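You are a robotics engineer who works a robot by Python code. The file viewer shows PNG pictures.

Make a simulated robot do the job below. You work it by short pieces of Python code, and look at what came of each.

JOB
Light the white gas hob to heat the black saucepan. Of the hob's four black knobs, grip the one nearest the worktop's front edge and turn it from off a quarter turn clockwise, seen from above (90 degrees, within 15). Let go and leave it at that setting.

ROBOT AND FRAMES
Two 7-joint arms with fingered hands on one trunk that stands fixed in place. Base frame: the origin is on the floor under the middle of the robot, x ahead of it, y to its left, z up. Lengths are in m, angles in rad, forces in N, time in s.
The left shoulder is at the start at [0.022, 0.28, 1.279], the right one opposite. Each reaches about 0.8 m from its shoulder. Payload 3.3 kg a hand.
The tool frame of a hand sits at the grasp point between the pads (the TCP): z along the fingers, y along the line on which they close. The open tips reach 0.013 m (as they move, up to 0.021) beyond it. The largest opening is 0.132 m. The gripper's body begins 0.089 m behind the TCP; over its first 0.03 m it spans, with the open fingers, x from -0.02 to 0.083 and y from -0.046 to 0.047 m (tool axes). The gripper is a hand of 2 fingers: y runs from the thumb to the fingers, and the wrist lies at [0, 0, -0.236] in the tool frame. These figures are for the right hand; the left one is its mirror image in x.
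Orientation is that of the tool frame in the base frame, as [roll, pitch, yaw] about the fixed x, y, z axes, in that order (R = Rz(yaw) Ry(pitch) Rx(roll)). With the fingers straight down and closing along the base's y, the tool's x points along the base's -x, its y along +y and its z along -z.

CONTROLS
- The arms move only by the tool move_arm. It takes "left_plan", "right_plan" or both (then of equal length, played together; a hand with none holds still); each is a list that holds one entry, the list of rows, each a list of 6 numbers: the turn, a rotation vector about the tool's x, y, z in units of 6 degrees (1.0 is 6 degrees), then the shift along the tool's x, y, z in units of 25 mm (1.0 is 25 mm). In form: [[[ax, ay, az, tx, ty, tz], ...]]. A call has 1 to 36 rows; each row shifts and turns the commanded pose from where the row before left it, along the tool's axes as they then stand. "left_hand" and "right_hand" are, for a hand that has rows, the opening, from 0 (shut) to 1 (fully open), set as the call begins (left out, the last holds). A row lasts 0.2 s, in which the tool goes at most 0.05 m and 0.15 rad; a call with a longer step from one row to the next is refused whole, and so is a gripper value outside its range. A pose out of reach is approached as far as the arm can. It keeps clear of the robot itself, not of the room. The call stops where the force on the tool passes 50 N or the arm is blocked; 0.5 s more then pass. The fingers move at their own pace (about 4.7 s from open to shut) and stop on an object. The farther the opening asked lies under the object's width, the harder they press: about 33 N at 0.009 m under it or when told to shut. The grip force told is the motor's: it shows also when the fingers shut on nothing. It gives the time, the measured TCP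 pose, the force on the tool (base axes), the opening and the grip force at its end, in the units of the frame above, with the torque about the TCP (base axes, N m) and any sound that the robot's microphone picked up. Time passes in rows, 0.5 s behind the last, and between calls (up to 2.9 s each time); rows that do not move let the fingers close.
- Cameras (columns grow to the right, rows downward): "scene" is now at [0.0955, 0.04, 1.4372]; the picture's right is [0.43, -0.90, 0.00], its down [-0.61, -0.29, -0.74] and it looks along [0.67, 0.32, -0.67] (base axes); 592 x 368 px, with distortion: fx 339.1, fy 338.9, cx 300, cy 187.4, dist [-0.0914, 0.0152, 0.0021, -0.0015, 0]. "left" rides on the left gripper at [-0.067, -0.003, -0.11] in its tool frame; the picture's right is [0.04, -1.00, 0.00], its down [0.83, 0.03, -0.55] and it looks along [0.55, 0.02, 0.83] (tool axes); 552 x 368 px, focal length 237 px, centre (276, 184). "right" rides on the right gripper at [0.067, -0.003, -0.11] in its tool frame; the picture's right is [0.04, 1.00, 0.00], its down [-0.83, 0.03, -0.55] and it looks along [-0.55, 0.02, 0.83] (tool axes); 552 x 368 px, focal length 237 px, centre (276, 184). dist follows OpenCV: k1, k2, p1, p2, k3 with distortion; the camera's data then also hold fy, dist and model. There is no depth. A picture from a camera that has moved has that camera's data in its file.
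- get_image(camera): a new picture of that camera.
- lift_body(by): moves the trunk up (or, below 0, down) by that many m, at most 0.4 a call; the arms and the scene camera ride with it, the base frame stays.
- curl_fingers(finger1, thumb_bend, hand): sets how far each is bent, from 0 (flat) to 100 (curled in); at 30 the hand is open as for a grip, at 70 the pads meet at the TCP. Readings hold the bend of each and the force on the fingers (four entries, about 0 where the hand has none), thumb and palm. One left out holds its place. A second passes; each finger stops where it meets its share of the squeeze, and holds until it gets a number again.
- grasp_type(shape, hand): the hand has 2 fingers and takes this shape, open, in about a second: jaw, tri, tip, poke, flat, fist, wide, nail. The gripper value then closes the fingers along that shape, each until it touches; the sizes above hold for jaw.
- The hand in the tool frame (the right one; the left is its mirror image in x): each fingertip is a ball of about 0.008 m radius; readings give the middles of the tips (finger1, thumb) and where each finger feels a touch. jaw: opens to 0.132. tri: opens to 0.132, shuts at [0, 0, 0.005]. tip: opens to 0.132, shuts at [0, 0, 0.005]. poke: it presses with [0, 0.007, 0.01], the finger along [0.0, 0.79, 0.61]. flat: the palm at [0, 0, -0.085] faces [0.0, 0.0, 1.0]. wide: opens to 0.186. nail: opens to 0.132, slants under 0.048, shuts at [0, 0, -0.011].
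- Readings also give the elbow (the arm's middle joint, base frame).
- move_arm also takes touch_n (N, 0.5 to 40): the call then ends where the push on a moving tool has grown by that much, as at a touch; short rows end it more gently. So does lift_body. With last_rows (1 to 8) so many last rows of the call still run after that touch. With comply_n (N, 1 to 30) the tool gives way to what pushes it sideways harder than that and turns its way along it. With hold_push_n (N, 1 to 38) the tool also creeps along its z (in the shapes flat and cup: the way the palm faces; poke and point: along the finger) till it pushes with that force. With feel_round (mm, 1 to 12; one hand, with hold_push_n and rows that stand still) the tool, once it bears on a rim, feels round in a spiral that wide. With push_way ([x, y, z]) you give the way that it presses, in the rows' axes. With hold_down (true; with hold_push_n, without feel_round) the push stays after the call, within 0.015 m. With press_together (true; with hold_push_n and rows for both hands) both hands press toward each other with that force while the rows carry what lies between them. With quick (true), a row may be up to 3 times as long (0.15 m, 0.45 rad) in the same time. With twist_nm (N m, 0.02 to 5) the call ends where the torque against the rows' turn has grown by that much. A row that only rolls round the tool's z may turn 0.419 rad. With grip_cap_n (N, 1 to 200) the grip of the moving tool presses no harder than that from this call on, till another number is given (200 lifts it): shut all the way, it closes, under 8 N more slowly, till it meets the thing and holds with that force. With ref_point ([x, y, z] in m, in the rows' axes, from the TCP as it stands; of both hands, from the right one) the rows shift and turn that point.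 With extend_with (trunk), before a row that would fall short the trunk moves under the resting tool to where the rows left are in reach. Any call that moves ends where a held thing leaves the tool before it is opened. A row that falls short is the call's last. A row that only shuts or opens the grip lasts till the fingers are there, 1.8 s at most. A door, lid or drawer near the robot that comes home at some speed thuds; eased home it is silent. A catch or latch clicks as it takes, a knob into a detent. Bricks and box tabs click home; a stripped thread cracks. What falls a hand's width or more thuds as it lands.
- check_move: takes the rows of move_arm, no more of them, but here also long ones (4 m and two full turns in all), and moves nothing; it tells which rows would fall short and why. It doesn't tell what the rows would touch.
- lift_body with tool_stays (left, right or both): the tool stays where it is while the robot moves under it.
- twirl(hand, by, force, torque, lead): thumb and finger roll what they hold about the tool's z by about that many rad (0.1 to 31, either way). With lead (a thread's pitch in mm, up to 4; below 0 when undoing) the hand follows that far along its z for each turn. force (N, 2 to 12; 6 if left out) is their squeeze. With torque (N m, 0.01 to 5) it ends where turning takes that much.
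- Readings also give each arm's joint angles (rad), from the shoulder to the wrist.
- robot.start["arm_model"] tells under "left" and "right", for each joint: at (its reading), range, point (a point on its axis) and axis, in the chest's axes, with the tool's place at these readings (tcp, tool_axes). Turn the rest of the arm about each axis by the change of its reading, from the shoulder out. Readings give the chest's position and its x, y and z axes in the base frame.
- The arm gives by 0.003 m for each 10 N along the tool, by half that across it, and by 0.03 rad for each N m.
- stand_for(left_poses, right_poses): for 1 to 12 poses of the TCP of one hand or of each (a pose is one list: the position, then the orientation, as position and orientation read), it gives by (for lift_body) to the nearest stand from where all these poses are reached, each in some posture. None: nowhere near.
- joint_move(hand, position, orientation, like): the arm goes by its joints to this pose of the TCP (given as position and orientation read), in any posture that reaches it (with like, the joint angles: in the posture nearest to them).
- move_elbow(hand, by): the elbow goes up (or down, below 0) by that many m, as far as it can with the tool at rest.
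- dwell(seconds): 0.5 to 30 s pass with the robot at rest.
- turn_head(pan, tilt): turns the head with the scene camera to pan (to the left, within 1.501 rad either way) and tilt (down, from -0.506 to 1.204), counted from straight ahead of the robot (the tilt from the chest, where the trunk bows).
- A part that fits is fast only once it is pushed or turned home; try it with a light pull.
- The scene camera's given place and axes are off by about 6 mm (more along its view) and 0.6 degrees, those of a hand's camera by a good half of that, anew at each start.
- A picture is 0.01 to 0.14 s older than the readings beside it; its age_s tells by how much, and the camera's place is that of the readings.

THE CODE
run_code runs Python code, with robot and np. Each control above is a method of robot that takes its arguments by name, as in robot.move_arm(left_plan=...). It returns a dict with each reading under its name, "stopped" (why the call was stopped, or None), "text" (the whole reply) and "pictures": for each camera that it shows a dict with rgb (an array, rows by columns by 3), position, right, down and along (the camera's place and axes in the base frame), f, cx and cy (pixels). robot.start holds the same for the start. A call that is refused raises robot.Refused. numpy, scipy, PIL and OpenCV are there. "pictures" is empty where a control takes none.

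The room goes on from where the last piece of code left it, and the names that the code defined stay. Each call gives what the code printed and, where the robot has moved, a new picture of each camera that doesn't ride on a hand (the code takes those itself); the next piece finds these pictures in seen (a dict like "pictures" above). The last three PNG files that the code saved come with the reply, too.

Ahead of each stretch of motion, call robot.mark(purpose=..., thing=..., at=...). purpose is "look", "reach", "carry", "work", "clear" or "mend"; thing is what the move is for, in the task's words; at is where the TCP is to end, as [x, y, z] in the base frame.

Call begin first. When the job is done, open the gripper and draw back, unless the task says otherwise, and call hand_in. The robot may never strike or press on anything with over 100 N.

Request:
begin()

```text
The code runs in /workdir/runs/start0.
time: 0.0
left_position: [0.2453, 0.3294, 1.2499]
left_orientation: [-3.14, -0.003, -3.141]
left_ft_force: [-0.7, -0.7, -0.5]
left_wrist_torque: [0.0, 0.03, -0.05]
left_opening: 0.132
left_grasp_force: 0.0
left_shape: jaw
left_bend: [30.0, 30.0]
left_finger forces: [0.0, 0.0, 0.0, 0.0, 0.0, 0.0]
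left_fingertips: [[-0.0006, 0.0741, 0.0052], [0.0001, -0.075, 0.0044]]
left_joint angles: [0.038, 2.539, 0.611, 2.149, -1.232, 1.075, -2.044]
left_elbow: [0.0402, 0.4296, 1.5274]
right_position: [0.2817, 0.0424, 1.359]
right_orientation: [-3.141, 0.0, 3.14]
right_ft_force: [-0.4, 0.5, 0.4]
right_wrist_torque: [0.0, 0.0, -0.02]
right_opening: 0.132
right_grasp_force: 0.0
right_shape: jaw
right_bend: [30.0, 30.0]
right_finger forces: [0.0, 0.1, 0.0, 0.0, 0.0, 0.1]
right_fingertips: [[0.0006, 0.0735, 0.0048], [-0.0005, -0.0735, 0.005]]
right_joint angles: [2.876, -0.337, -2.293, 0.998, -0.035, 1.71, 2.431]
right_elbow: [0.1133, -0.1627, 1.5316]
trunk travel left (down, up): [-0.56, 0.201]
chest position: [0.0044, 0.0023, 1.2783]
chest axes: [[0.9999, 0.0, -0.0112], [0.0, 1.0, -0.0018], [0.0112, 0.0018, 0.9999]]
head pan, tilt: [0.44, 0.731]
at 0 s; pictures: scene
```

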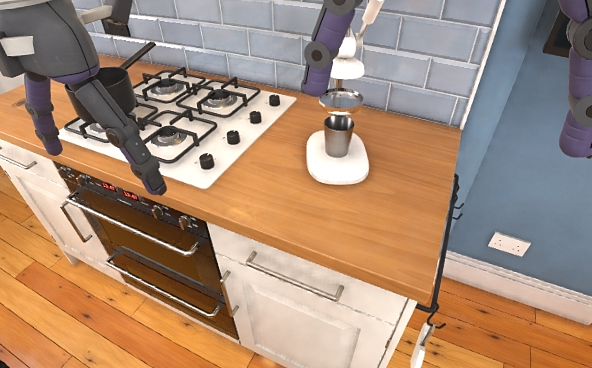

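```python
from PIL import Image
import cv2
print(robot.start.keys())
P={}
for c in ['scene','left','right']:
    r=robot.get_image(camera=c)
    p=r['pictures'][c]; P[c]=p
    print(c,{k:v for k,v in p.items() if k!='rgb'})
    Image.fromarray(p['rgb']).resize((p['rgb'].shape[1]*2,p['rgb'].shape[0]*2),Image.LANCZOS).save(c+'.png')
print(robot.start['arm_model'])
```

```text
dict_keys(['stopped', 'text', 'time', 'left_position', 'left_orientation', 'left_ft_force', 'left_wrist_torque', 'left_opening', 'left_grasp_force', 'left_shape', 'left_bend', 'left_finger forces', 'left_fingertips', 'left_joint angles', 'left_elbow', 'right_position', 'right_orientation', 'right_ft_force', 'right_wrist_torque', 'right_opening', 'right_grasp_force', 'right_shape', 'right_bend', 'right_finger forces', 'right_fingertips', 'right_joint angles', 'right_elbow', 'trunk travel left (down, up)', 'chest position', 'chest axes', 'head pan, tilt', 'pictures', 'arm_model'])
scene {'position': array([0.0955, 0.04  , 1.4372]), 'right': array([ 4.258e-01, -9.048e-01,  8.000e-04]), 'down': array([-0.6063, -0.286 , -0.742 ]), 'along': array([ 0.6716,  0.3155, -0.6704]), 'f': 339.1, 'cx': 300.0, 'cy': 187.4, 'fy': 338.9, 'dist': array([-0.0914,  0.0152,  0.0021, -0.0015,  0.    ]), 'model': 'radial', 'age_s': 0.023}
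left {'position': array([0.3129, 0.3271, 1.3613]), 'right': array([-4.040e-02, -9.992e-01,  2.000e-04]), 'down': array([-0.8325,  0.0338,  0.553 ]), 'along': array([-0.5526,  0.0221, -0.8332]), 'f': 237.3, 'cx': 276.0, 'cy': 184.0, 'age_s': 0.047}
right {'position': array([0.2141, 0.0382, 1.4701]), 'right': array([-4.210e-02,  9.992e-01, -9.000e-04]), 'down': array([0.8324, 0.0355, 0.5532]), 'along': array([ 0.5527,  0.0225, -0.8331]), 'f': 237.3, 'cx': 276.0, 'cy': 184.0, 'age_s': 0.03}
{'left': {'at': [0.03787, 2.53963, 0.61139, 2.14815, -1.2315, 1.07582, -2.04378], 'range': [[-1.15192, 2.96706], [-0.40143, 2.56563], [-2.56563, 2.56563], [0.03491, 2.51327], [-1.46608, 1.46608], [-2.00713, 2.00713], [-3.00197, 3.00197]], 'point': [[0.0174, 0.2119, 0.0013], [0.0174, 0.2779, 0.0014], [0.0145, 0.3273, 0.0735], [0.0306, 0.429, 0.2516], [0.1794, 0.2954, 0.2468], [0.2353, 0.3239, 0.2139], [0.2359, 0.324, 0.1589]], 'axis': [[0.0, -1.0, -0.0018], [0.9992, -0.0001, 0.0399], [0.0329, -0.5648, -0.8246], [0.5921, 0.6757, -0.4392], [-0.4119, -0.2147, -0.8856], [-0.4561, 0.8899, -0.0037], [-0.0124, -0.0022, 0.9999]], 'slides': [False, False, False, False, False, False, False], 'tcp': [0.2382, 0.3244, -0.0224], 'tool_axes': [[-0.9999, -0.0006, -0.0124], [-0.0006, 1.0, 0.0022], [0.0124, 0.0022, -0.9999]]}, 'right': {'at': [2.8756, -0.33615, -2.29389, 0.9985, -0.03543, 1.71095, 2.43194], 'range': [[-1.15192, 2.96706], [-0.40143, 2.56563], [-2.56563, 2.56563], [0.03491, 2.51327], [-1.46608, 1.46608], [-2.00713, 2.00713], [-3.00197, 3.00197]], 'point': [[0.0174, -0.2165, 0.0005], [0.0174, -0.2825, 0.0004], [0.0389, -0.2538, 0.0801], [0.1054, -0.1669, 0.2544], [0.2244, -0.0167, 0.3119], [0.27, 0.0364, 0.3224], [0.2707, 0.0365, 0.2674]], 'axis': [[0.0, -1.0, -0.0018], [0.9654, 0.0005, -0.2609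], [0.2463, 0.3283, 0.9119], [-0.7808, 0.6246, -0.014], [-0.1039, -0.1078, 0.9887], [-0.7585, 0.6516, -0.0087], [0.0131, 0.0019, -0.9999]], 'slides': [False, False, False, False, False, False, False], 'tcp': [0.273, 0.0368, 0.0861], 'tool_axes': [[-0.9999, -0.0001, -0.0131], [-0.0001, 1.0, 0.0019], [0.0131, 0.0019, -0.9999]]}}
at 0 s; pictures: scene.png, left.png, right.png
```

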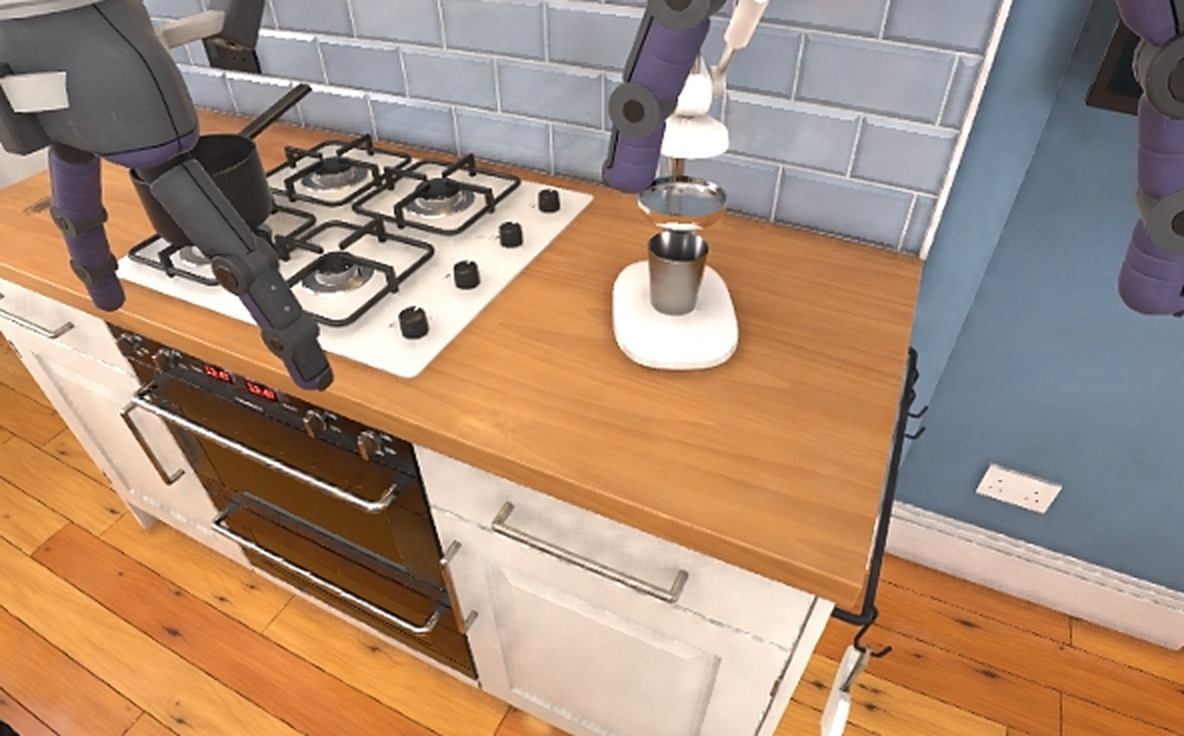

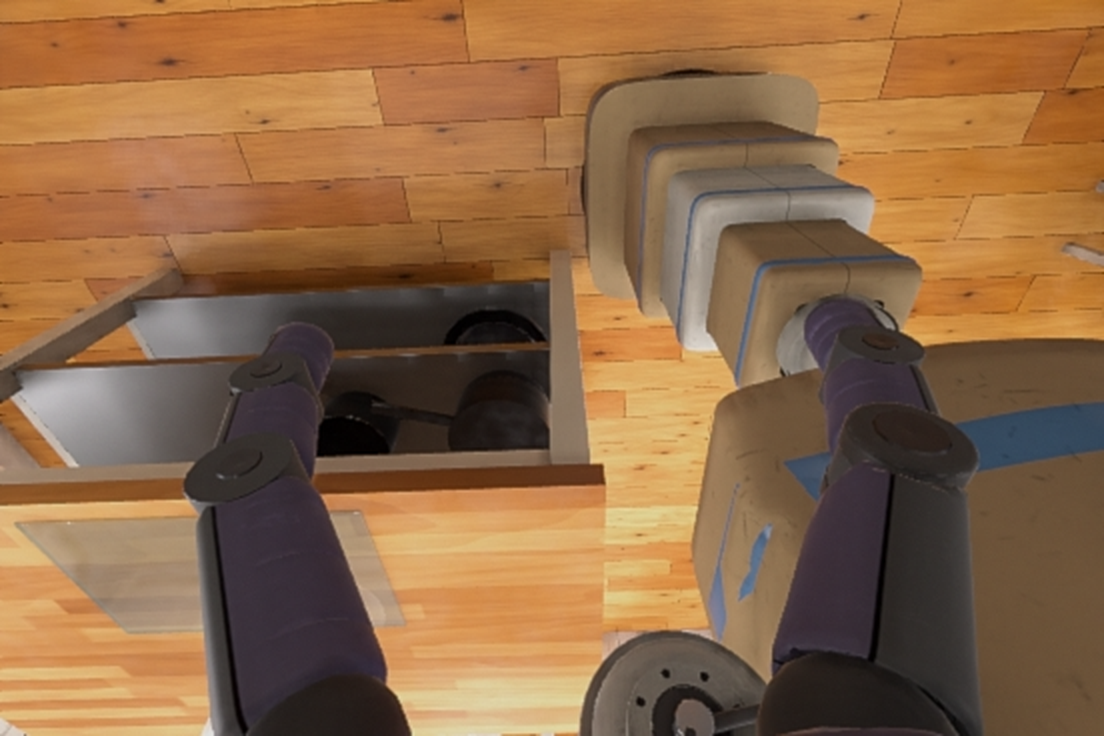

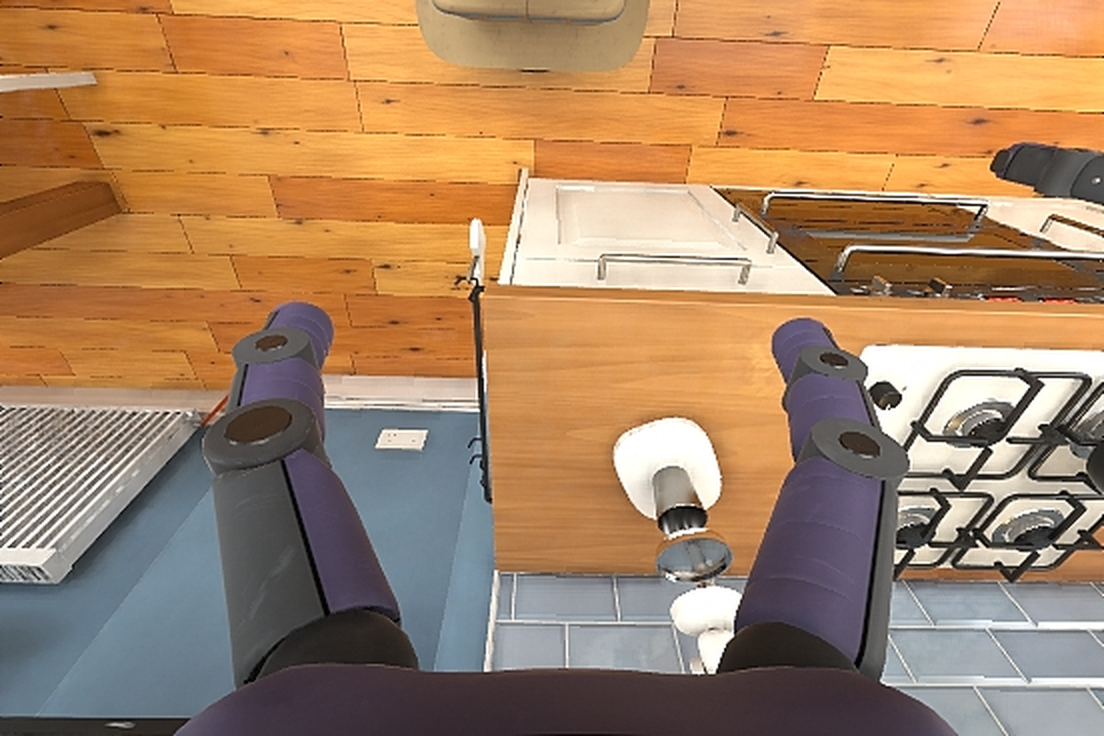

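```python
def ray(p,u,v):
    if 'dist' in p:
        K=np.array([[p['f'],0,p['cx']],[0,p['fy'],p['cy']],[0,0,1]])
        x,y=cv2.undistortPoints(np.array([[[u,v]]],float),K,np.array(p['dist'],float))[0,0]
    else:
        x,y=(u-p['cx'])/p['f'],(v-p['cy'])/p['f']
    d=np.array(p['along'])+x*np.array(p['right'])+y*np.array(p['down'])
    return np.array(p['position']),d/np.linalg.norm(d)
def tri(rs):
    A=np.zeros((3,3));b=np.zeros(3)
    for o,d in rs:
        M=np.eye(3)-np.outer(d,d);A+=M;b+=M@o
    X=np.linalg.solve(A,b)
    return X,[np.linalg.norm(np.cross(X-o,d)) for o,d in rs]
def onz(p,u,v,z):
    o,d=ray(p,u,v);return o+d*(z-o[2])/d[2]
def proj(p,X):
    d=np.array(X)-p['position'];c=np.array([d@p['right'],d@p['down'],d@p['along']])
    if 'dist' in p:
        K=np.array([[p['f'],0,p['cx']],[0,p['fy'],p['cy']],[0,0,1]])
        return cv2.projectPoints(c[None],np.zeros(3),np.zeros(3),K,np.array(p['dist'],float))[0][0,0]
    return np.array([p['cx']+p['f']*c[0]/c[2],p['cy']+p['f']*c[1]/c[2]])
def crop(p,u0,v0,w,h,s,name):
    Image.fromarray(p['rgb'][v0:v0+h,u0:u0+w]).resize((w*s,h*s),Image.BICUBIC).save(name)
crop(P['scene'],170,80,140,120,8,'a.png')
crop(P['right'],410,160,80,70,12,'b.png')
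print(tri([ray(P['scene'],206.5,158.5),ray(P['right'],443,197)]))
```

```text
(array([0.58726126, 0.51796747, 0.94360443]), [np.float64(0.002230658076315492), np.float64(0.002230658076315573)])
at 0 s; pictures: a.png, b.png
```

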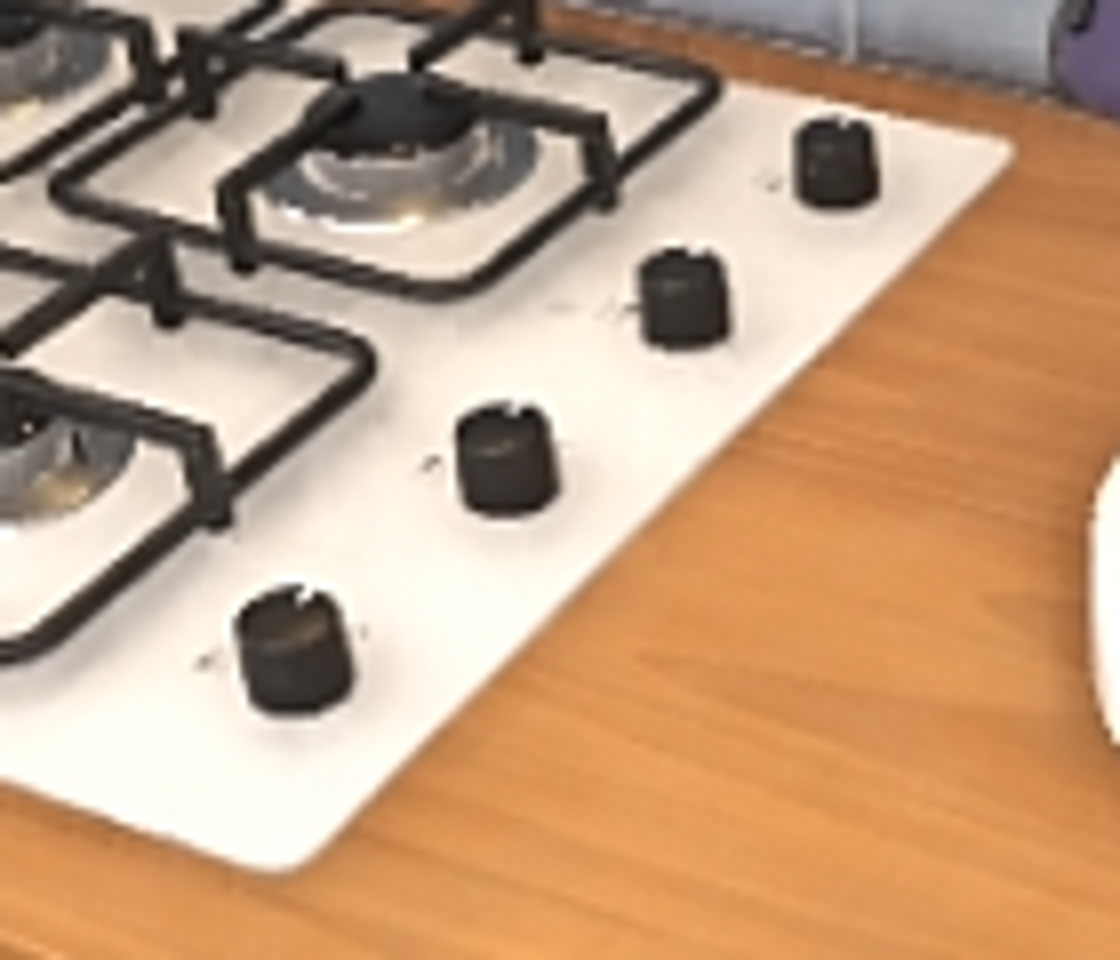

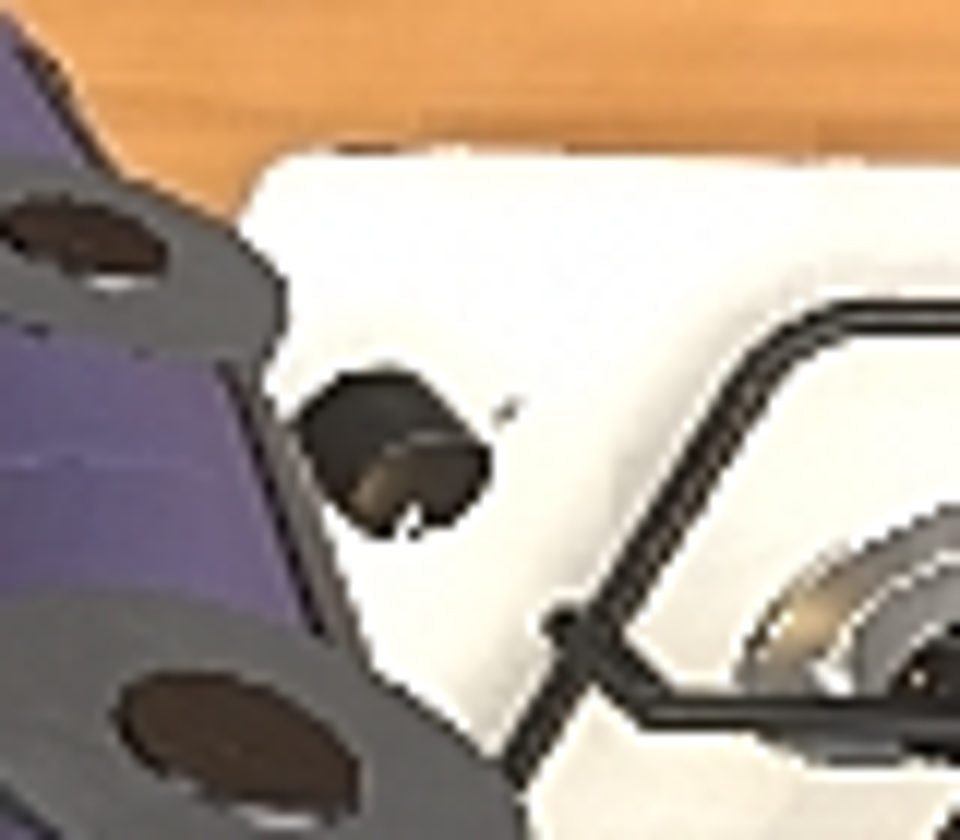

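```python
S,R_=P['scene'],P['right']
prs={'knobtop':((206.2,157.1),(445.4,200.4)),'knobbase':((207.6,165),(440.3,196)),'corner':((204.5,189),(432.5,173)),'sym':((195.8,162.6),(452.2,194.2)),
'wt corner':((431,293),(242.5,148)),'burner':((168,131.5),(497,215))}
for k,(a,b) in prs.items(): print(k,tri([ray(S,*a),ray(R_,*b)]))
for z in (0.86,0.88,0.9,0.92,0.94):
    print(z,[np.round(onz(S,*q,z),3) for q in [(207.6,165),(233.8,140.5),(256,120),(275,102.7),(204.5,189),(297,98),(58,136)]])
    print('   ',onz(R_,440.3,196,z))
```

```text
knobtop (array([0.61247815, 0.5449104 , 0.92377516]), [np.float64(0.00021437779466670172), np.float64(0.0002143777946663734)])
knobbase (array([0.62499053, 0.55832197, 0.88476806]), [np.float64(7.23514070276066e-05), np.float64(7.235140702777785e-05)])
corner (array([0.54935839, 0.50968084, 0.87831151]), [np.float64(0.0026508230219332543), np.float64(0.002650823021933337)])
sym (array([0.60917905, 0.58170704, 0.89596366]), [np.float64(0.00043299697802534105), np.float64(0.00043299697802560283)])
wt corner (array([ 0.49034114, -0.04119361,  0.88428594]), [np.float64(0.00020298856177337129), np.float64(0.00020298856177337766)])
burner (array([0.63950906, 0.69056743, 0.94789999]), [np.float64(0.0026706574178278772), np.float64(0.002670657417827889)])
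0.86 [array([0.649, 0.581, 0.86 ]), array([0.78 , 0.582, 0.86 ]), array([0.911, 0.583, 0.86 ]), array([1.042, 0.583, 0.86 ]), array([0.565, 0.529, 0.86 ]), array([1.107, 0.527, 0.86 ]), array([0.567, 1.125, 0.86 ])]
    [0.64239723 0.5804301  0.86      ]
0.88 [array([0.63 , 0.563, 0.88 ]), array([0.756, 0.563, 0.88 ]), array([0.883, 0.564, 0.88 ]), array([1.009, 0.564, 0.88 ]), array([0.549, 0.512, 0.88 ]), array([1.072, 0.511, 0.88 ]), array([0.55 , 1.088, 0.88 ])]
    [0.628357   0.56265497 0.88      ]
0.9 [array([0.61 , 0.544, 0.9  ]), array([0.732, 0.545, 0.9  ]), array([0.854, 0.545, 0.9  ]), array([0.976, 0.545, 0.9  ]), array([0.532, 0.495, 0.9  ]), array([1.037, 0.494, 0.9  ]), array([0.534, 1.05 , 0.9  ])]
    [0.61431676 0.54487985 0.9       ]
0.92 [array([0.591, 0.525, 0.92 ]), array([0.709, 0.526, 0.92 ]), array([0.826, 0.526, 0.92 ]), array([0.943, 0.526, 0.92 ]), array([0.516, 0.478, 0.92 ]), array([1.002, 0.477, 0.92 ]), array([0.518, 1.012, 0.92 ])]
    [0.60027653 0.52710473 0.92      ]
0.94 [array([0.572, 0.506, 0.94 ]), array([0.685, 0.507, 0.94 ]), array([0.798, 0.507, 0.94 ]), array([0.911, 0.507, 0.94 ]), array([0.5  , 0.461, 0.94 ]), array([0.967, 0.46 , 0.94 ]), array([0.501, 0.975, 0.94 ])]
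    [0.5862363  0.50932961 0.94      ]
at 0 s; pictures: none, as the robot has not moved
```

```python
from scipy.spatial.transform import Rotation as Rot
K=np.array([0.615,0.548,0.915])
for yaw in range(-180,180,30):
    r=robot.stand_for(left_poses=[list(K)+[np.pi,0,np.radians(yaw)]])
    print(yaw,r['text'])
```

```text
-180 by: None
-150 by: None
-120 by: None
-90 by: None
-60 by: None
-30 by: None
0 by: None
30 by: None
60 by: None
90 by: None
120 by: None
150 by: None
at 0 s; pictures: scene
```

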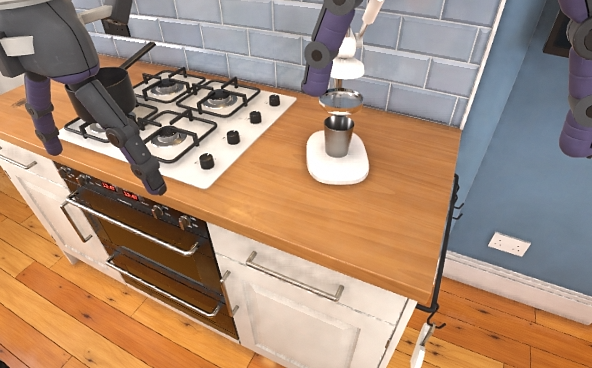

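```python
AM=robot.start['arm_model']['left']
q0=np.array(AM['at']);rng=np.array(AM['range']);pts=np.array(AM['point']);axs=np.array(AM['axis'])
axs=axs/np.linalg.norm(axs,axis=1)[:,None]
tcp0=np.array(AM['tcp']);T0=np.array(AM['tool_axes']).T
Cp=np.array(robot.start['chest position']);Ca=np.array(robot.start['chest axes']).T
def fk(q,by=0,full=False):
    R=np.eye(3);t=np.zeros(3);J=[]
    for i in range(7):
        J.append(R@pts[i]+t)
        Ri=Rot.from_rotvec(axs[i]*(q[i]-q0[i])).as_matrix()
        ti=pts[i]-Ri@pts[i]
        t=R@ti+t;R=R@Ri
    W=lambda x:Cp+[0,0,by]+Ca@x
    if full: return [W(j) for j in J]
    return W(R@tcp0+t),Ca@R@T0
print(fk(q0))
for e in (0.035,0.2,0.4,0.6,0.8,1.0,1.3):
    q=q0.copy();q[3]=e;J=fk(q,full=True);print(e,np.linalg.norm(J[5]-J[1]))
def Rtool(az,tilt,flip=False):
    # fingers lean outward toward azimuth az
    R0=np.array([[-1,0,0],[0,1,0],[0,0,-1.]])
    if flip:R0=R0@Rot.from_euler('z',np.pi).as_matrix()
    return Rot.from_euler('z',az,degrees=True).as_matrix()@Rot.from_euler('y',-tilt,degrees=True).as_matrix()@R0
def pose(p,R): return list(map(float,p))+list(map(float,Rot.from_matrix(R).as_euler('xyz')))
print(Rtool(0,30))
for flip in (False,True):
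  for tilt in (20,30,35,40,45,50,60):
    out=[]
    for az in (70,25,-20):
        out.append(robot.stand_for(left_poses=[pose(K,Rtool(az,tilt,flip))])['by'])
    print(flip,tilt,out)
```

```text
(array([0.2423253 , 0.32665968, 1.25265048]), array([[-9.99938890e-01, -5.75300000e-04,  1.19988000e-03],
       [-6.22320000e-04,  1.00000396e+00,  4.00180000e-04],
       [-1.19880000e-03,  4.06500000e-04, -9.99942850e-01]]))
0.035 0.5180471236515567
0.2 0.5202549503242189
0.4 0.5183490848340844
0.6 0.5114439393992449
0.8 0.4996159790002072
1.0 0.4829971408375963
1.3 0.4495121003421739
[[-0.8660254  0.         0.5      ]
 [ 0.         1.         0.       ]
 [-0.5        0.        -0.8660254]]
False 20 [None, None, None]
False 30 [None, -0.2, None]
False 35 [None, -0.2, None]
False 40 [None, -0.2, None]
False 45 [-0.2, -0.2, -0.2]
False 50 [-0.3, -0.2, -0.2]
False 60 [-0.3, -0.2, -0.3]
True 20 [None, None, None]
True 30 [None, -0.2, None]
True 35 [None, -0.2, None]
True 40 [None, -0.2, None]
True 45 [-0.2, -0.2, -0.2]
True 50 [-0.3, -0.2, -0.2]
True 60 [-0.3, -0.2, -0.3]
at 0 s; pictures: scene
```

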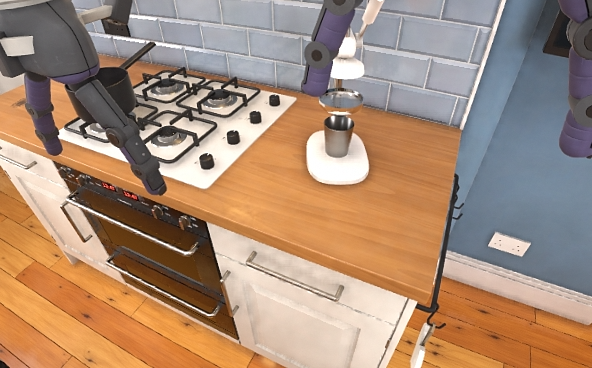

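```python
from scipy.optimize import least_squares
def ik(p,R,qs,by,w=0.003):
    def f(q):
        pp,RR=fk(q,by)
        return np.r_[pp-p,0.2*Rot.from_matrix(RR@R.T).as_rotvec(),w*(q-qs)]
    s=least_squares(f,np.clip(qs,rng[:,0]+.031,rng[:,1]-.031),bounds=(rng[:,0]+.03,rng[:,1]-.03))
    return s.x,np.linalg.norm(s.fun[:6])
from scipy.spatial.transform import Slerp
np.set_printoptions(precision=3,suppress=True,linewidth=150)
Kg=np.array([0.617,0.55,0.91])
for tilt,by in ((45,-0.2),(50,-0.2),(55,-0.2)):
    p0,R0=fk(q0,by);q=q0.copy()
    R1=Rtool(70,tilt);p1=Kg
    sl=Slerp([0,1],Rot.from_matrix([R0,R1]))
    for s in np.linspace(0,1,12):
        q,e=ik(p0+(p1-p0)*s,sl(s).as_matrix(),q,by)
    print(tilt,by)
    for az in range(70,-31,-10):
        q,e=ik(Kg,Rtool(az,tilt),q,by)
        print('  ',az,q,round(e,4),fk(q,by,True)[3])
print('island corner',onz(P['left'],301,240,0.9))
print('mixer base',[onz(S,*q,0.9) for q in [(308,165),(338,183),(368,170),(320,133)]])
print('grate',[onz(S,*q,0.905) for q in [(171,161),(216,125),(196,142)]])
```

```text
45 -0.2
   70 [-1.122  2.536  0.833  1.085 -1.126 -0.246 -1.572] 0.0569 [0.257 0.429 1.169]
   60 [-1.122  2.536  0.806  1.083 -1.061 -0.231 -1.701] 0.037 [0.257 0.429 1.168]
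   50 [-1.122  2.536  0.776  1.067 -0.99  -0.192 -1.838] 0.0176 [0.257 0.43  1.167]
   40 [-1.122  2.53   0.746  1.036 -0.912 -0.123 -1.99 ] 0.0 [0.256 0.432 1.166]
   30 [-1.068  2.418  0.72   1.144 -0.78  -0.103 -2.16 ] 0.0 [0.235 0.459 1.17 ]
   20 [-1.035  2.33   0.692  1.18  -0.655 -0.026 -2.349] 0.0 [0.217 0.479 1.167]
   10 [-1.025  2.27   0.665  1.154 -0.544  0.107 -2.535] 0.0 [0.206 0.492 1.163]
   0 [-1.043  2.244  0.641  1.069 -0.445  0.291 -2.697] 0.0 [0.202 0.497 1.156]
   -10 [-1.099  2.254  0.621  0.918 -0.343  0.522 -2.825] 0.0001 [0.208 0.496 1.146]
   -20 [-1.122  2.323  0.301  0.78   0.12   0.741 -2.601] 0.0054 [0.219 0.487 1.142]
   -30 [-1.122  2.299  0.324  0.767  0.137  0.818 -2.732] 0.0225 [0.215 0.492 1.14 ]
50 -0.2
   70 [-1.122  2.536  0.817  1.14  -1.125 -0.328 -1.535] 0.0581 [0.257 0.429 1.168]
   60 [-1.122  2.536  0.787  1.145 -1.054 -0.324 -1.653] 0.0365 [0.257 0.43  1.168]
   50 [-1.122  2.536  0.753  1.139 -0.975 -0.299 -1.778] 0.0153 [0.257 0.43  1.167]
   40 [-1.105  2.5    0.72   1.162 -0.872 -0.268 -1.923] 0.0 [0.251 0.44  1.168]
   30 [-1.046  2.381  0.68   1.266 -0.712 -0.246 -2.114] 0.0 [0.227 0.468 1.17 ]
   20 [-1.008  2.283  0.642  1.299 -0.561 -0.16  -2.323] 0.0 [0.206 0.49  1.167]
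   10 [-0.995  2.214  0.612  1.269 -0.432 -0.012 -2.518] 0.0 [0.193 0.503 1.16 ]
   0 [-1.013  2.181  0.591  1.18  -0.323  0.188 -2.68 ] 0.0 [0.187 0.51  1.153]
   -10 [-1.074  2.185  0.584  1.027 -0.216  0.431 -2.798] 0.0 [0.192 0.509 1.143]
   -20 [-1.122  2.268  0.31   0.839  0.203  0.666 -2.603] 0.0044 [0.208 0.498 1.137]
   -30 [-1.122  2.248  0.338  0.818  0.21   0.76  -2.727] 0.023 [0.205 0.501 1.136]
55 -0.2
   70 [-1.122  2.536  0.797  1.193 -1.123 -0.408 -1.5  ] 0.0605 [0.257 0.429 1.168]
   60 [-1.122  2.536  0.762  1.206 -1.045 -0.415 -1.607] 0.0376 [0.257 0.43  1.167]
   50 [-1.122  2.536  0.722  1.21  -0.957 -0.407 -1.718] 0.0149 [0.257 0.431 1.166]
   40 [-1.098  2.488  0.68   1.258 -0.831 -0.4   -1.861] 0.0 [0.248 0.443 1.168]
   30 [-1.029  2.363  0.62   1.363 -0.634 -0.378 -2.074] 0.0 [0.222 0.473 1.17 ]
   20 [-0.984  2.257  0.567  1.393 -0.449 -0.282 -2.303] 0.0 [0.199 0.496 1.166]
   10 [-0.968  2.18   0.529  1.358 -0.298 -0.119 -2.506] 0.0 [0.183 0.511 1.159]
   0 [-0.988  2.141  0.508  1.263 -0.176  0.098 -2.66 ] 0.0 [0.177 0.518 1.15 ]
   -10 [-1.058  2.139  0.513  1.103 -0.059  0.355 -2.759] 0.0 [0.181 0.518 1.139]
   -20 [-1.122  2.224  0.288  0.897  0.314  0.58  -2.586] 0.0053 [0.199 0.507 1.133]
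   -30 [-1.122  2.202  0.334  0.87   0.297  0.695 -2.711] 0.025 [0.195 0.51  1.131]
island corner [-0.182  0.278  0.9  ]
mixer base [array([0.72 , 0.311, 0.9  ]), array([0.687, 0.217, 0.9  ]), array([0.766, 0.166, 0.9  ]), array([0.87, 0.34, 0.9 ])]
grate [array([0.579, 0.637, 0.905]), array([0.773, 0.634, 0.905]), array([0.676, 0.632, 0.905])]
at 0 s; pictures: none, as the robot has not moved
```

```python
rs=np.random.default_rng(0)
for tilt,by in ((45,-0.2),(50,-0.2),(55,-0.2),(50,-0.15)):
    res=[]
    for k in range(25):
        qs=rs.uniform(rng[:,0],rng[:,1])
        q,e=ik(Kg,Rtool(70,tilt),qs,by,w=0.001)
        q,e=ik(Kg,Rtool(70,tilt),q,by)
        if e>1e-3: continue
        Q=[q];E=[e]
        for az in range(60,-21,-10):
            q,e=ik(Kg,Rtool(az,tilt),q,by);Q.append(q);E.append(e)
        Q=np.array(Q);m=np.minimum(Q-rng[:,0],rng[:,1]-Q).min()
        res.append((max(E),m,Q))
    print(tilt,by)
    for e,m,Q in sorted(res,key=lambda t:-t[1])[:7]:
        print('  ',round(e,4),round(m,2),Q[0],Q[5],Q[-1],fk(Q[5],by,True)[3])
```

```text
45 -0.2
   0.0001 0.26 [ 1.415  0.21  -0.529  0.293  0.653 -1.295  2.114] [ 0.965  0.28   0.33   1.243  0.257 -1.434  1.189] [ 1.29   0.43   0.851  0.674 -0.175 -1.52   0.586] [0.264 0.369 0.941]
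   0.0003 0.25 [ 1.327  0.399 -0.629  0.638 -0.025 -1.517  2.752] [ 0.973  0.47   0.301  1.154 -0.759 -1.359  2.176] [ 1.374  0.641  0.636  0.293 -0.738 -1.257  1.139] [0.247 0.42  0.955]
   0.0003 0.18 [ 1.335  0.406 -0.63   0.633 -0.099 -1.515  2.817] [ 0.991  0.512  0.251  1.122 -0.864 -1.319  2.307] [ 1.397  0.659  0.594  0.245 -0.749 -1.22   1.154] [0.245 0.429 0.963]
   0.0006 0.06 [1.735 0.063 2.056 0.429 0.569 0.876 0.115] [ 1.814 -0.002  1.783  1.102  0.921 -0.245 -0.756] [ 1.632  0.554  0.954  0.097  0.741 -1.119 -0.289] [0.307 0.307 1.141]
   0.0002 0.03 [ 1.514  0.153 -0.466  0.066  0.63  -1.155  2.128] [ 0.982  0.264  0.324  1.23   0.383 -1.425  1.069] [ 1.296  0.417  0.845  0.684 -0.074 -1.525  0.497] [0.267 0.365 0.944]
   0.0005 0.03 [ 1.364  0.414 -0.641  0.601 -0.271 -1.498  2.971] [ 1.051  0.627  0.052  1.05  -1.051 -1.175  2.607] [ 1.442  0.686  0.521  0.157 -0.751 -1.157  1.161] [0.239 0.452 0.985]
   0.0002 0.03 [ 1.514  0.153 -0.466  0.066  0.63  -1.155  2.128] [ 0.982  0.264  0.324  1.23   0.383 -1.425  1.069] [ 1.296  0.417  0.845  0.684 -0.074 -1.525  0.497] [0.267 0.365 0.944]
50 -0.2
   0.0001 0.5 [ 1.272  0.364 -0.725  0.667  0.425 -1.493  2.424] [ 0.863  0.322  0.392  1.338 -0.236 -1.365  1.636] [ 1.245  0.491  0.949  0.62  -0.635 -1.439  0.939] [0.245 0.383 0.919]
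   0.0001 0.49 [ 1.269  0.379 -0.727  0.689  0.359 -1.506  2.485] [ 0.861  0.341  0.388  1.332 -0.319 -1.359  1.721] [ 1.249  0.519  0.923  0.576 -0.698 -1.406  1.005] [0.243 0.388 0.92 ]
   0.0003 0.21 [ 1.277  0.43  -0.72   0.74   0.016 -1.534  2.789] [ 0.883  0.493  0.281  1.256 -0.772 -1.268  2.247] [ 1.33   0.678  0.646  0.284 -0.897 -1.143  1.25 ] [0.233 0.425 0.938]
   0.0001 0.2 [ 1.406  0.152 -0.499  0.232  0.827 -1.159  1.992] [ 0.918  0.214  0.395  1.329  0.349 -1.356  1.049] [ 1.259  0.378  0.973  0.779 -0.125 -1.535  0.467] [0.261 0.353 0.926]
   0.0003 0.18 [1.671 0.059 1.766 0.323 0.807 0.778 0.444] [ 1.618 -0.088  1.466  1.199  0.973 -0.561 -0.548] [ 1.602  0.522  1.139  0.237  0.903 -1.101 -0.547] [0.314 0.283 1.093]
   0.0003 0.18 [1.673 0.041 1.765 0.361 0.792 0.764 0.425] [ 1.625 -0.088  1.479  1.2    0.969 -0.554 -0.557] [ 1.603  0.524  1.142  0.232  0.903 -1.097 -0.548] [0.314 0.283 1.095]
   0.0003 0.18 [1.676 0.024 1.77  0.398 0.773 0.752 0.401] [ 1.634 -0.088  1.496  1.202  0.963 -0.543 -0.57 ] [ 1.606  0.527  1.146  0.226  0.904 -1.091 -0.549] [0.314 0.283 1.097]
55 -0.2
   0.0001 0.54 [ 1.251  0.316 -0.788  0.618  0.695 -1.419  2.241] [ 0.805  0.255  0.436  1.419 -0.093 -1.288  1.467] [ 1.215  0.427  1.101  0.731 -0.597 -1.471  0.815] [0.239 0.365 0.902]
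   0.0001 0.52 [ 1.239  0.373 -0.825  0.706  0.535 -1.481  2.403] [ 0.79   0.307  0.415  1.411 -0.266 -1.278  1.665] [ 1.208  0.496  1.046  0.629 -0.772 -1.393  0.999] [0.233 0.379 0.903]
   0.0001 0.47 [ 1.274  0.25  -0.717  0.509  0.819 -1.327  2.101] [ 0.823  0.217  0.45   1.42   0.048 -1.289  1.309] [ 1.222  0.388  1.113  0.786 -0.452 -1.506  0.676] [0.244 0.355 0.904]
   0.0001 0.36 [ 1.309  0.188 -0.623  0.394  0.896 -1.216  2.   ] [ 0.84   0.189  0.46   1.417  0.157 -1.285  1.186] [ 1.229  0.367  1.112  0.815 -0.341 -1.522  0.575] [0.248 0.347 0.907]
   0.0001 0.28 [ 1.34   0.15  -0.552  0.31   0.926 -1.133  1.954] [ 0.852  0.173  0.467  1.414  0.219 -1.282  1.115] [ 1.233  0.357  1.108  0.828 -0.278 -1.529  0.519] [0.251 0.343 0.908]
   0.0001 0.24 [ 1.352  0.137 -0.527  0.279  0.933 -1.103  1.942] [ 0.856  0.168  0.47   1.413  0.239 -1.28   1.092] [ 1.235  0.354  1.107  0.831 -0.258 -1.53   0.501] [0.252 0.342 0.909]
   0.0001 0.23 [ 1.357  0.134 -0.519  0.269  0.934 -1.093  1.94 ] [ 0.857  0.167  0.471  1.413  0.244 -1.28   1.086] [ 1.235  0.354  1.107  0.832 -0.253 -1.531  0.496] [0.252 0.341 0.909]
50 -0.15
   0.0001 0.19 [ 1.32   0.156 -0.493  0.224  0.741 -1.098  2.129] [ 0.803  0.214  0.454  1.316  0.083 -1.251  1.279] [ 1.162  0.429  1.028  0.662 -0.417 -1.403  0.671] [0.241 0.354 0.95 ]
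   0.0004 0.18 [ 1.612 -0.051  1.951  0.584  0.457  0.715  0.166] [ 1.633 -0.079  1.73   1.219  0.785 -0.498 -0.654] [ 1.501  0.531  1.272  0.226  0.825 -1.032 -0.574] [0.314 0.285 1.14 ]
   0.0004 0.18 [ 1.198  0.396 -0.735  0.676  0.153 -1.437  2.738] [ 0.767  0.533  0.193  1.244 -0.683 -1.122  2.278] [ 1.25   0.681  0.646  0.216 -0.828 -1.023  1.142] [0.212 0.433 0.968]
   0.0006 0.13 [ 1.658 -0.068  2.181  0.672  0.164  0.728 -0.113] [ 1.778 -0.021  2.005  1.245  0.677 -0.368 -0.874] [ 1.516  0.562  1.306  0.162  0.829 -0.98  -0.584] [0.31  0.3   1.175]
   0.0001 0.12 [ 1.35   0.138 -0.466  0.155  0.736 -1.052  2.13 ] [ 0.809  0.206  0.459  1.315  0.113 -1.25   1.244] [ 1.164  0.422  1.032  0.672 -0.39  -1.409  0.644] [0.242 0.352 0.95 ]
   0.0007 0.12 [ 1.671 -0.064  2.259  0.682  0.065  0.73  -0.204] [ 1.823  0.005  2.095  1.254  0.634 -0.33  -0.948] [ 1.518  0.567  1.313  0.15   0.829 -0.971 -0.585] [0.308 0.306 1.185]
   0.0112 0.03 [ 1.689 -0.022  2.535  0.647 -0.29   0.723 -0.531] [ 1.959  0.121  2.391  1.284  0.464 -0.223 -1.198] [ 1.626  0.689  2.536  0.272  1.109  0.079 -1.514] [0.296 0.335 1.216]
at 0 s; pictures: none, as the robot has not moved
```

```python
TILT=50;AZ0=70
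Rg=Rtool(AZ0,TILT)
pre=Kg-0.045*Rg[:,2]+[0,0,0.02]
hi=pre+[0,0,0.2]
print(pre,hi)
for like in ([1.27,0.36,-0.72,0.67,0.42,-1.49,2.42],[1.67,0.06,1.77,0.32,0.8,0.78,0.44]):
    q1,e=ik(hi,Rg,np.array(like),0);print(q1,e)
    for s in np.linspace(0,1,11):
        q=q0+(q1-q0)*s;p,R=fk(q);print('  ',p,R[:,2],fk(q,0,True)[3])
def rows_between(poses):
    rows=[]
    for (pa,Ra),(pb,Rb) in zip(poses[:-1],poses[1:]):
        rows.append(list(map(float,np.r_[np.degrees(Rot.from_matrix(Ra.T@Rb).as_rotvec())/6,Ra.T@(pb-pa)/0.025])))
    return rows
def cur(r): return np.array(r['left_position']),Rot.from_euler('xyz',r['left_orientation']).as_matrix()
def line(a,b,n):
    sl=Slerp([0,1],Rot.from_matrix([a[1],b[1]]))
    return [(a[0]+(b[0]-a[0])*s,sl(s).as_matrix()) for s in np.linspace(0,1,n+1)]
print(robot.check_move(left_plan=[rows_between(line(cur(robot.start),(hi,Rg),16))])['text'])
print(robot.stand_for(left_poses=[pose(Kg,Rtool(a,TILT)) for a in (73,50,25,0,-25)])['text'])
```

```text
[0.605 0.518 0.959] [0.605 0.518 1.159]
[ 1.319  0.401 -0.822  0.864  0.46  -1.719  2.404] 4.170001178649158e-05
   [0.242 0.327 1.253] [ 0.001  0.    -1.   ] [0.038 0.432 1.529]
   [0.338 0.35  1.296] [ 0.416 -0.202 -0.887] [0.014 0.484 1.489]
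   [0.417 0.405 1.362] [ 0.756 -0.278 -0.593] [0.003 0.525 1.438]
   [0.47  0.492 1.419] [ 0.952 -0.186 -0.242] [0.008 0.554 1.38 ]
   [0.501 0.595 1.441] [0.999 0.044 0.026] [0.029 0.569 1.323]
   [0.523 0.686 1.415] [0.937 0.326 0.129] [0.064 0.57  1.271]
   [0.546 0.741 1.353] [0.819 0.57  0.063] [0.11  0.555 1.231]
   [0.572 0.744 1.276] [ 0.683  0.722 -0.112] [0.162 0.526 1.206]
   [0.595 0.7   1.21 ] [ 0.541  0.778 -0.32 ] [0.214 0.485 1.198]
   [0.609 0.619 1.17 ] [ 0.398  0.766 -0.505] [0.26  0.434 1.205]
   [0.605 0.518 1.159] [ 0.262  0.72  -0.643] [0.294 0.375 1.226]
[1.768 0.058 1.633 0.178 1.118 0.787 0.707] 0.00019975406326725923
   [0.242 0.327 1.253] [ 0.001  0.    -1.   ] [0.038 0.432 1.529]
   [0.295 0.267 1.375] [ 0.392 -0.441 -0.807] [0.001 0.487 1.485]
   [0.265 0.266 1.546] [ 0.565 -0.766 -0.306] [-0.015  0.53   1.427]
   [0.153 0.347 1.687] [ 0.424 -0.857  0.293] [-0.009  0.559  1.362]
   [0.008 0.501 1.728] [ 0.032 -0.674  0.738] [0.022 0.572 1.302]
   [-0.093  0.686  1.646] [-0.425 -0.277  0.862] [0.071 0.568 1.255]
   [-0.085  0.844  1.473] [-0.73   0.202  0.652] [0.133 0.546 1.229]
   [0.047 0.917 1.285] [-0.754  0.611  0.24 ] [0.197 0.509 1.226]
   [0.259 0.878 1.155] [-0.509  0.84  -0.19 ] [0.252 0.457 1.246]
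   [0.469 0.731 1.117] [-0.12   0.859 -0.498] [0.291 0.395 1.284]
   [0.605 0.518 1.159] [ 0.261  0.72  -0.643] [0.306 0.325 1.331]
left hand would fall short: row 10, 11, 12, 13, 14, 15, 16 (row 10: joint 2, 5 at its end (1 is at the shoulder); short by 0.017 m and 0.07 rad; another posture of the arm reaches the last pose; with extend_with the robot looks for a place from which the rows are in reach)
left fingertips at the last pose, as now bent (base frame): [[0.536, 0.545, 1.159], [0.676, 0.494, 1.159]]
by: None
at 0 s; pictures: scene
```

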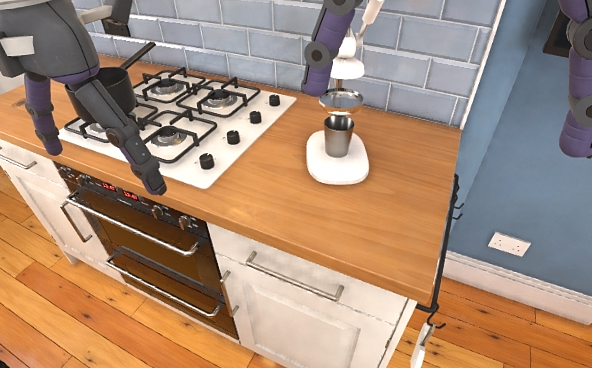

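```python
TILT=55
Rg=Rtool(AZ0,TILT)
pre=Kg-0.04*Rg[:,2]+[0,0,0.03]
hi=pre+[0,0,0.2]
q1,e=ik(hi,Rg,np.array([1.24,0.37,-0.82,0.7,0.53,-1.48,2.40]),0);print(q1,e,hi)
robot.mark(purpose='reach',thing='the front black knob of the hob',at=list(map(float,hi)))
try:
    r=robot.joint_move(hand='left',position=pose(hi,Rg)[:3],orientation=pose(hi,Rg)[3:],like=list(map(float,q1)))
    print(r['text'])
    L1=robot.get_image(camera='left')['pictures']['left']
    crop(L1,0,0,552,368,2,'left.png')
except robot.Refused as ex: print('refused',ex)
```

```text
[ 1.314  0.417 -0.944  0.891  0.573 -1.71   2.372] 4.200478833630281e-05 [0.606 0.519 1.163]
time: 5.0
left_position: [0.6089, 0.52, 1.1603]
left_orientation: [-3.133, 0.96, -1.909]
left_ft_force: [-0.3, -0.5, -0.1]
left_wrist_torque: [0.03, 0.01, -0.03]
left_opening: 0.132
left_grasp_force: 0.1
left_shape: jaw
left_bend: [30.0, 30.0]
left_finger forces: [0.0, 0.1, 0.1, 0.0, 0.1, 0.0]
left_fingertips: [[-0.0006, 0.0741, 0.0052], [0.0001, -0.075, 0.0044]]
left_joint angles: [1.318, 0.421, -0.962, 0.901, 0.62, -1.723, 2.342]
left_elbow: [0.2904, 0.3763, 1.2228]
right_position: [0.2821, 0.0422, 1.359]
right_orientation: [-3.139, -0.002, 3.14]
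right_ft_force: [0.1, 0.8, -0.9]
right_wrist_torque: [-0.03, -0.02, -0.02]
right_opening: 0.132
right_grasp_force: 0.0
right_shape: jaw
right_bend: [30.0, 30.0]
right_finger forces: [0.0, 0.1, 0.0, 0.1, 0.1, 0.0]
right_fingertips: [[0.0006, 0.0735, 0.0048], [-0.0005, -0.0735, 0.005]]
right_joint angles: [2.882, -0.335, -2.29, 1.002, -0.037, 1.712, 2.433]
right_elbow: [0.1105, -0.163, 1.5325]
trunk travel left (down, up): [-0.56, 0.201]
chest position: [0.0068, 0.0015, 1.2771]
chest axes: [[0.9999, 0.0, -0.013], [0.0, 1.0, -0.0017], [0.013, 0.0017, 0.9999]]
head pan, tilt: [0.44, 0.731]
at 5 s; pictures: scene, left.png
```

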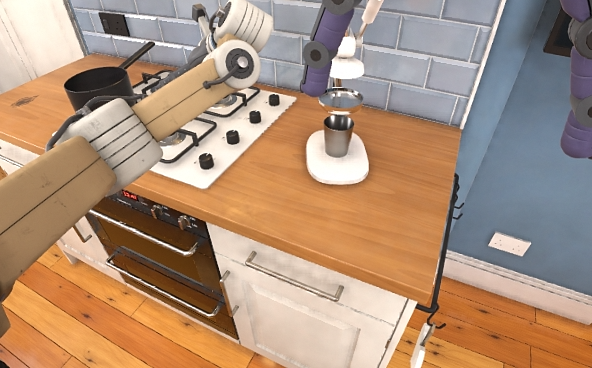

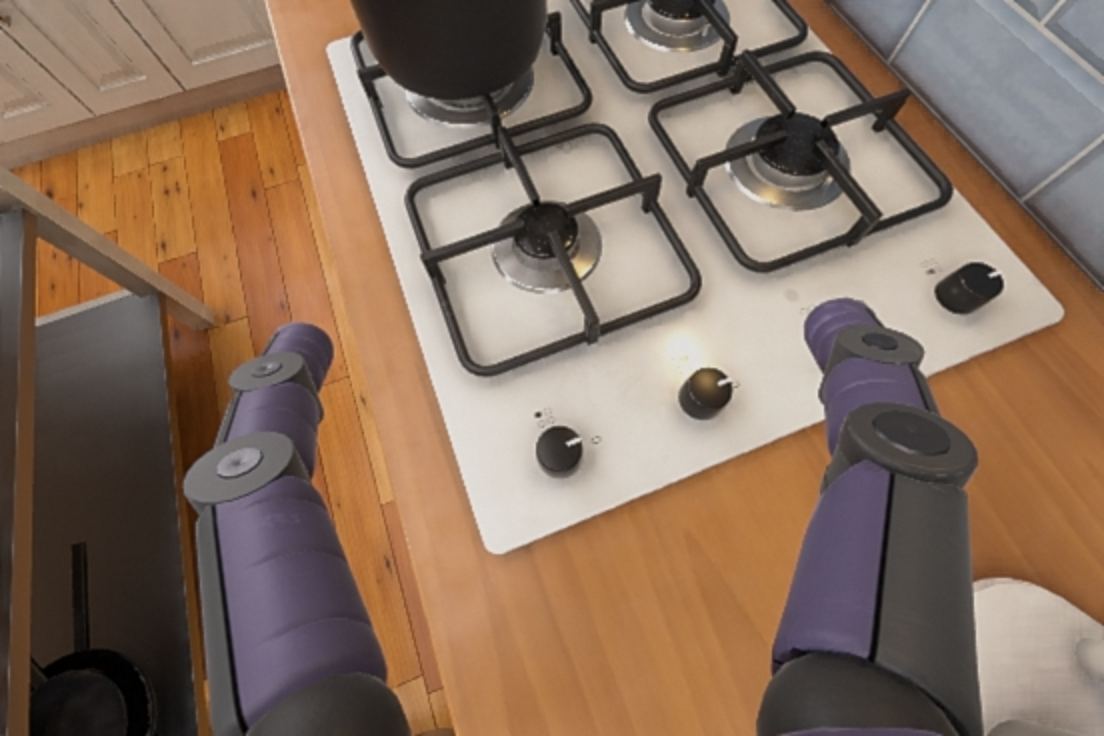

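```python
S2=seen['scene']
crop(L1,250,195,60,55,16,'a.png')
crop(S2,185,140,45,55,16,'b.png')
print({k:v for k,v in L1.items() if k!='rgb'})
print('top',tri([ray(S,206.2,157.1),ray(R_,445.4,200.4),ray(L1,280,224)]))
print('sym',tri([ray(S,195.8,162.6),ray(R_,452.2,194.2),ray(L1,269.3,207.3)]))
print('corner',tri([ray(S,204.5,189),ray(R_,432.5,173),ray(L1,246,276.5)]))
print('knob2',tri([ray(S,233,133.6),ray(L1,355,193.5)]))
print('knob4',tri([ray(S,274.5,97.2),ray(L1,491,140.5)]))
```

```text
{'position': array([0.594, 0.47 , 1.28 ]), 'right': array([ 0.932, -0.361, -0.03 ]), 'down': array([-0.347, -0.864, -0.366]), 'along': array([ 0.106,  0.351, -0.93 ]), 'f': 237.3, 'cx': 276.0, 'cy': 184.0, 'age_s': 0.034}
top (array([0.615, 0.545, 0.923]), [np.float64(0.0015207535450640227), np.float64(0.0019946326791745778), np.float64(0.003509477653339791)])
sym (array([0.611, 0.582, 0.894]), [np.float64(0.0013610218563739347), np.float64(0.000914029712770713), np.float64(0.002126988425403207)])
corner (array([0.539, 0.495, 0.895]), [np.float64(0.004911712324990109), np.float64(0.001399406971894377), np.float64(0.003519805944052302)])
knob2 (array([0.744, 0.548, 0.917]), [np.float64(0.004193155994648414), np.float64(0.004193155994648192)])
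knob4 (array([0.991, 0.547, 0.92 ]), [np.float64(0.009299058227488046), np.float64(0.009299058227488168)])
at 5 s; pictures: a.png, b.png
```

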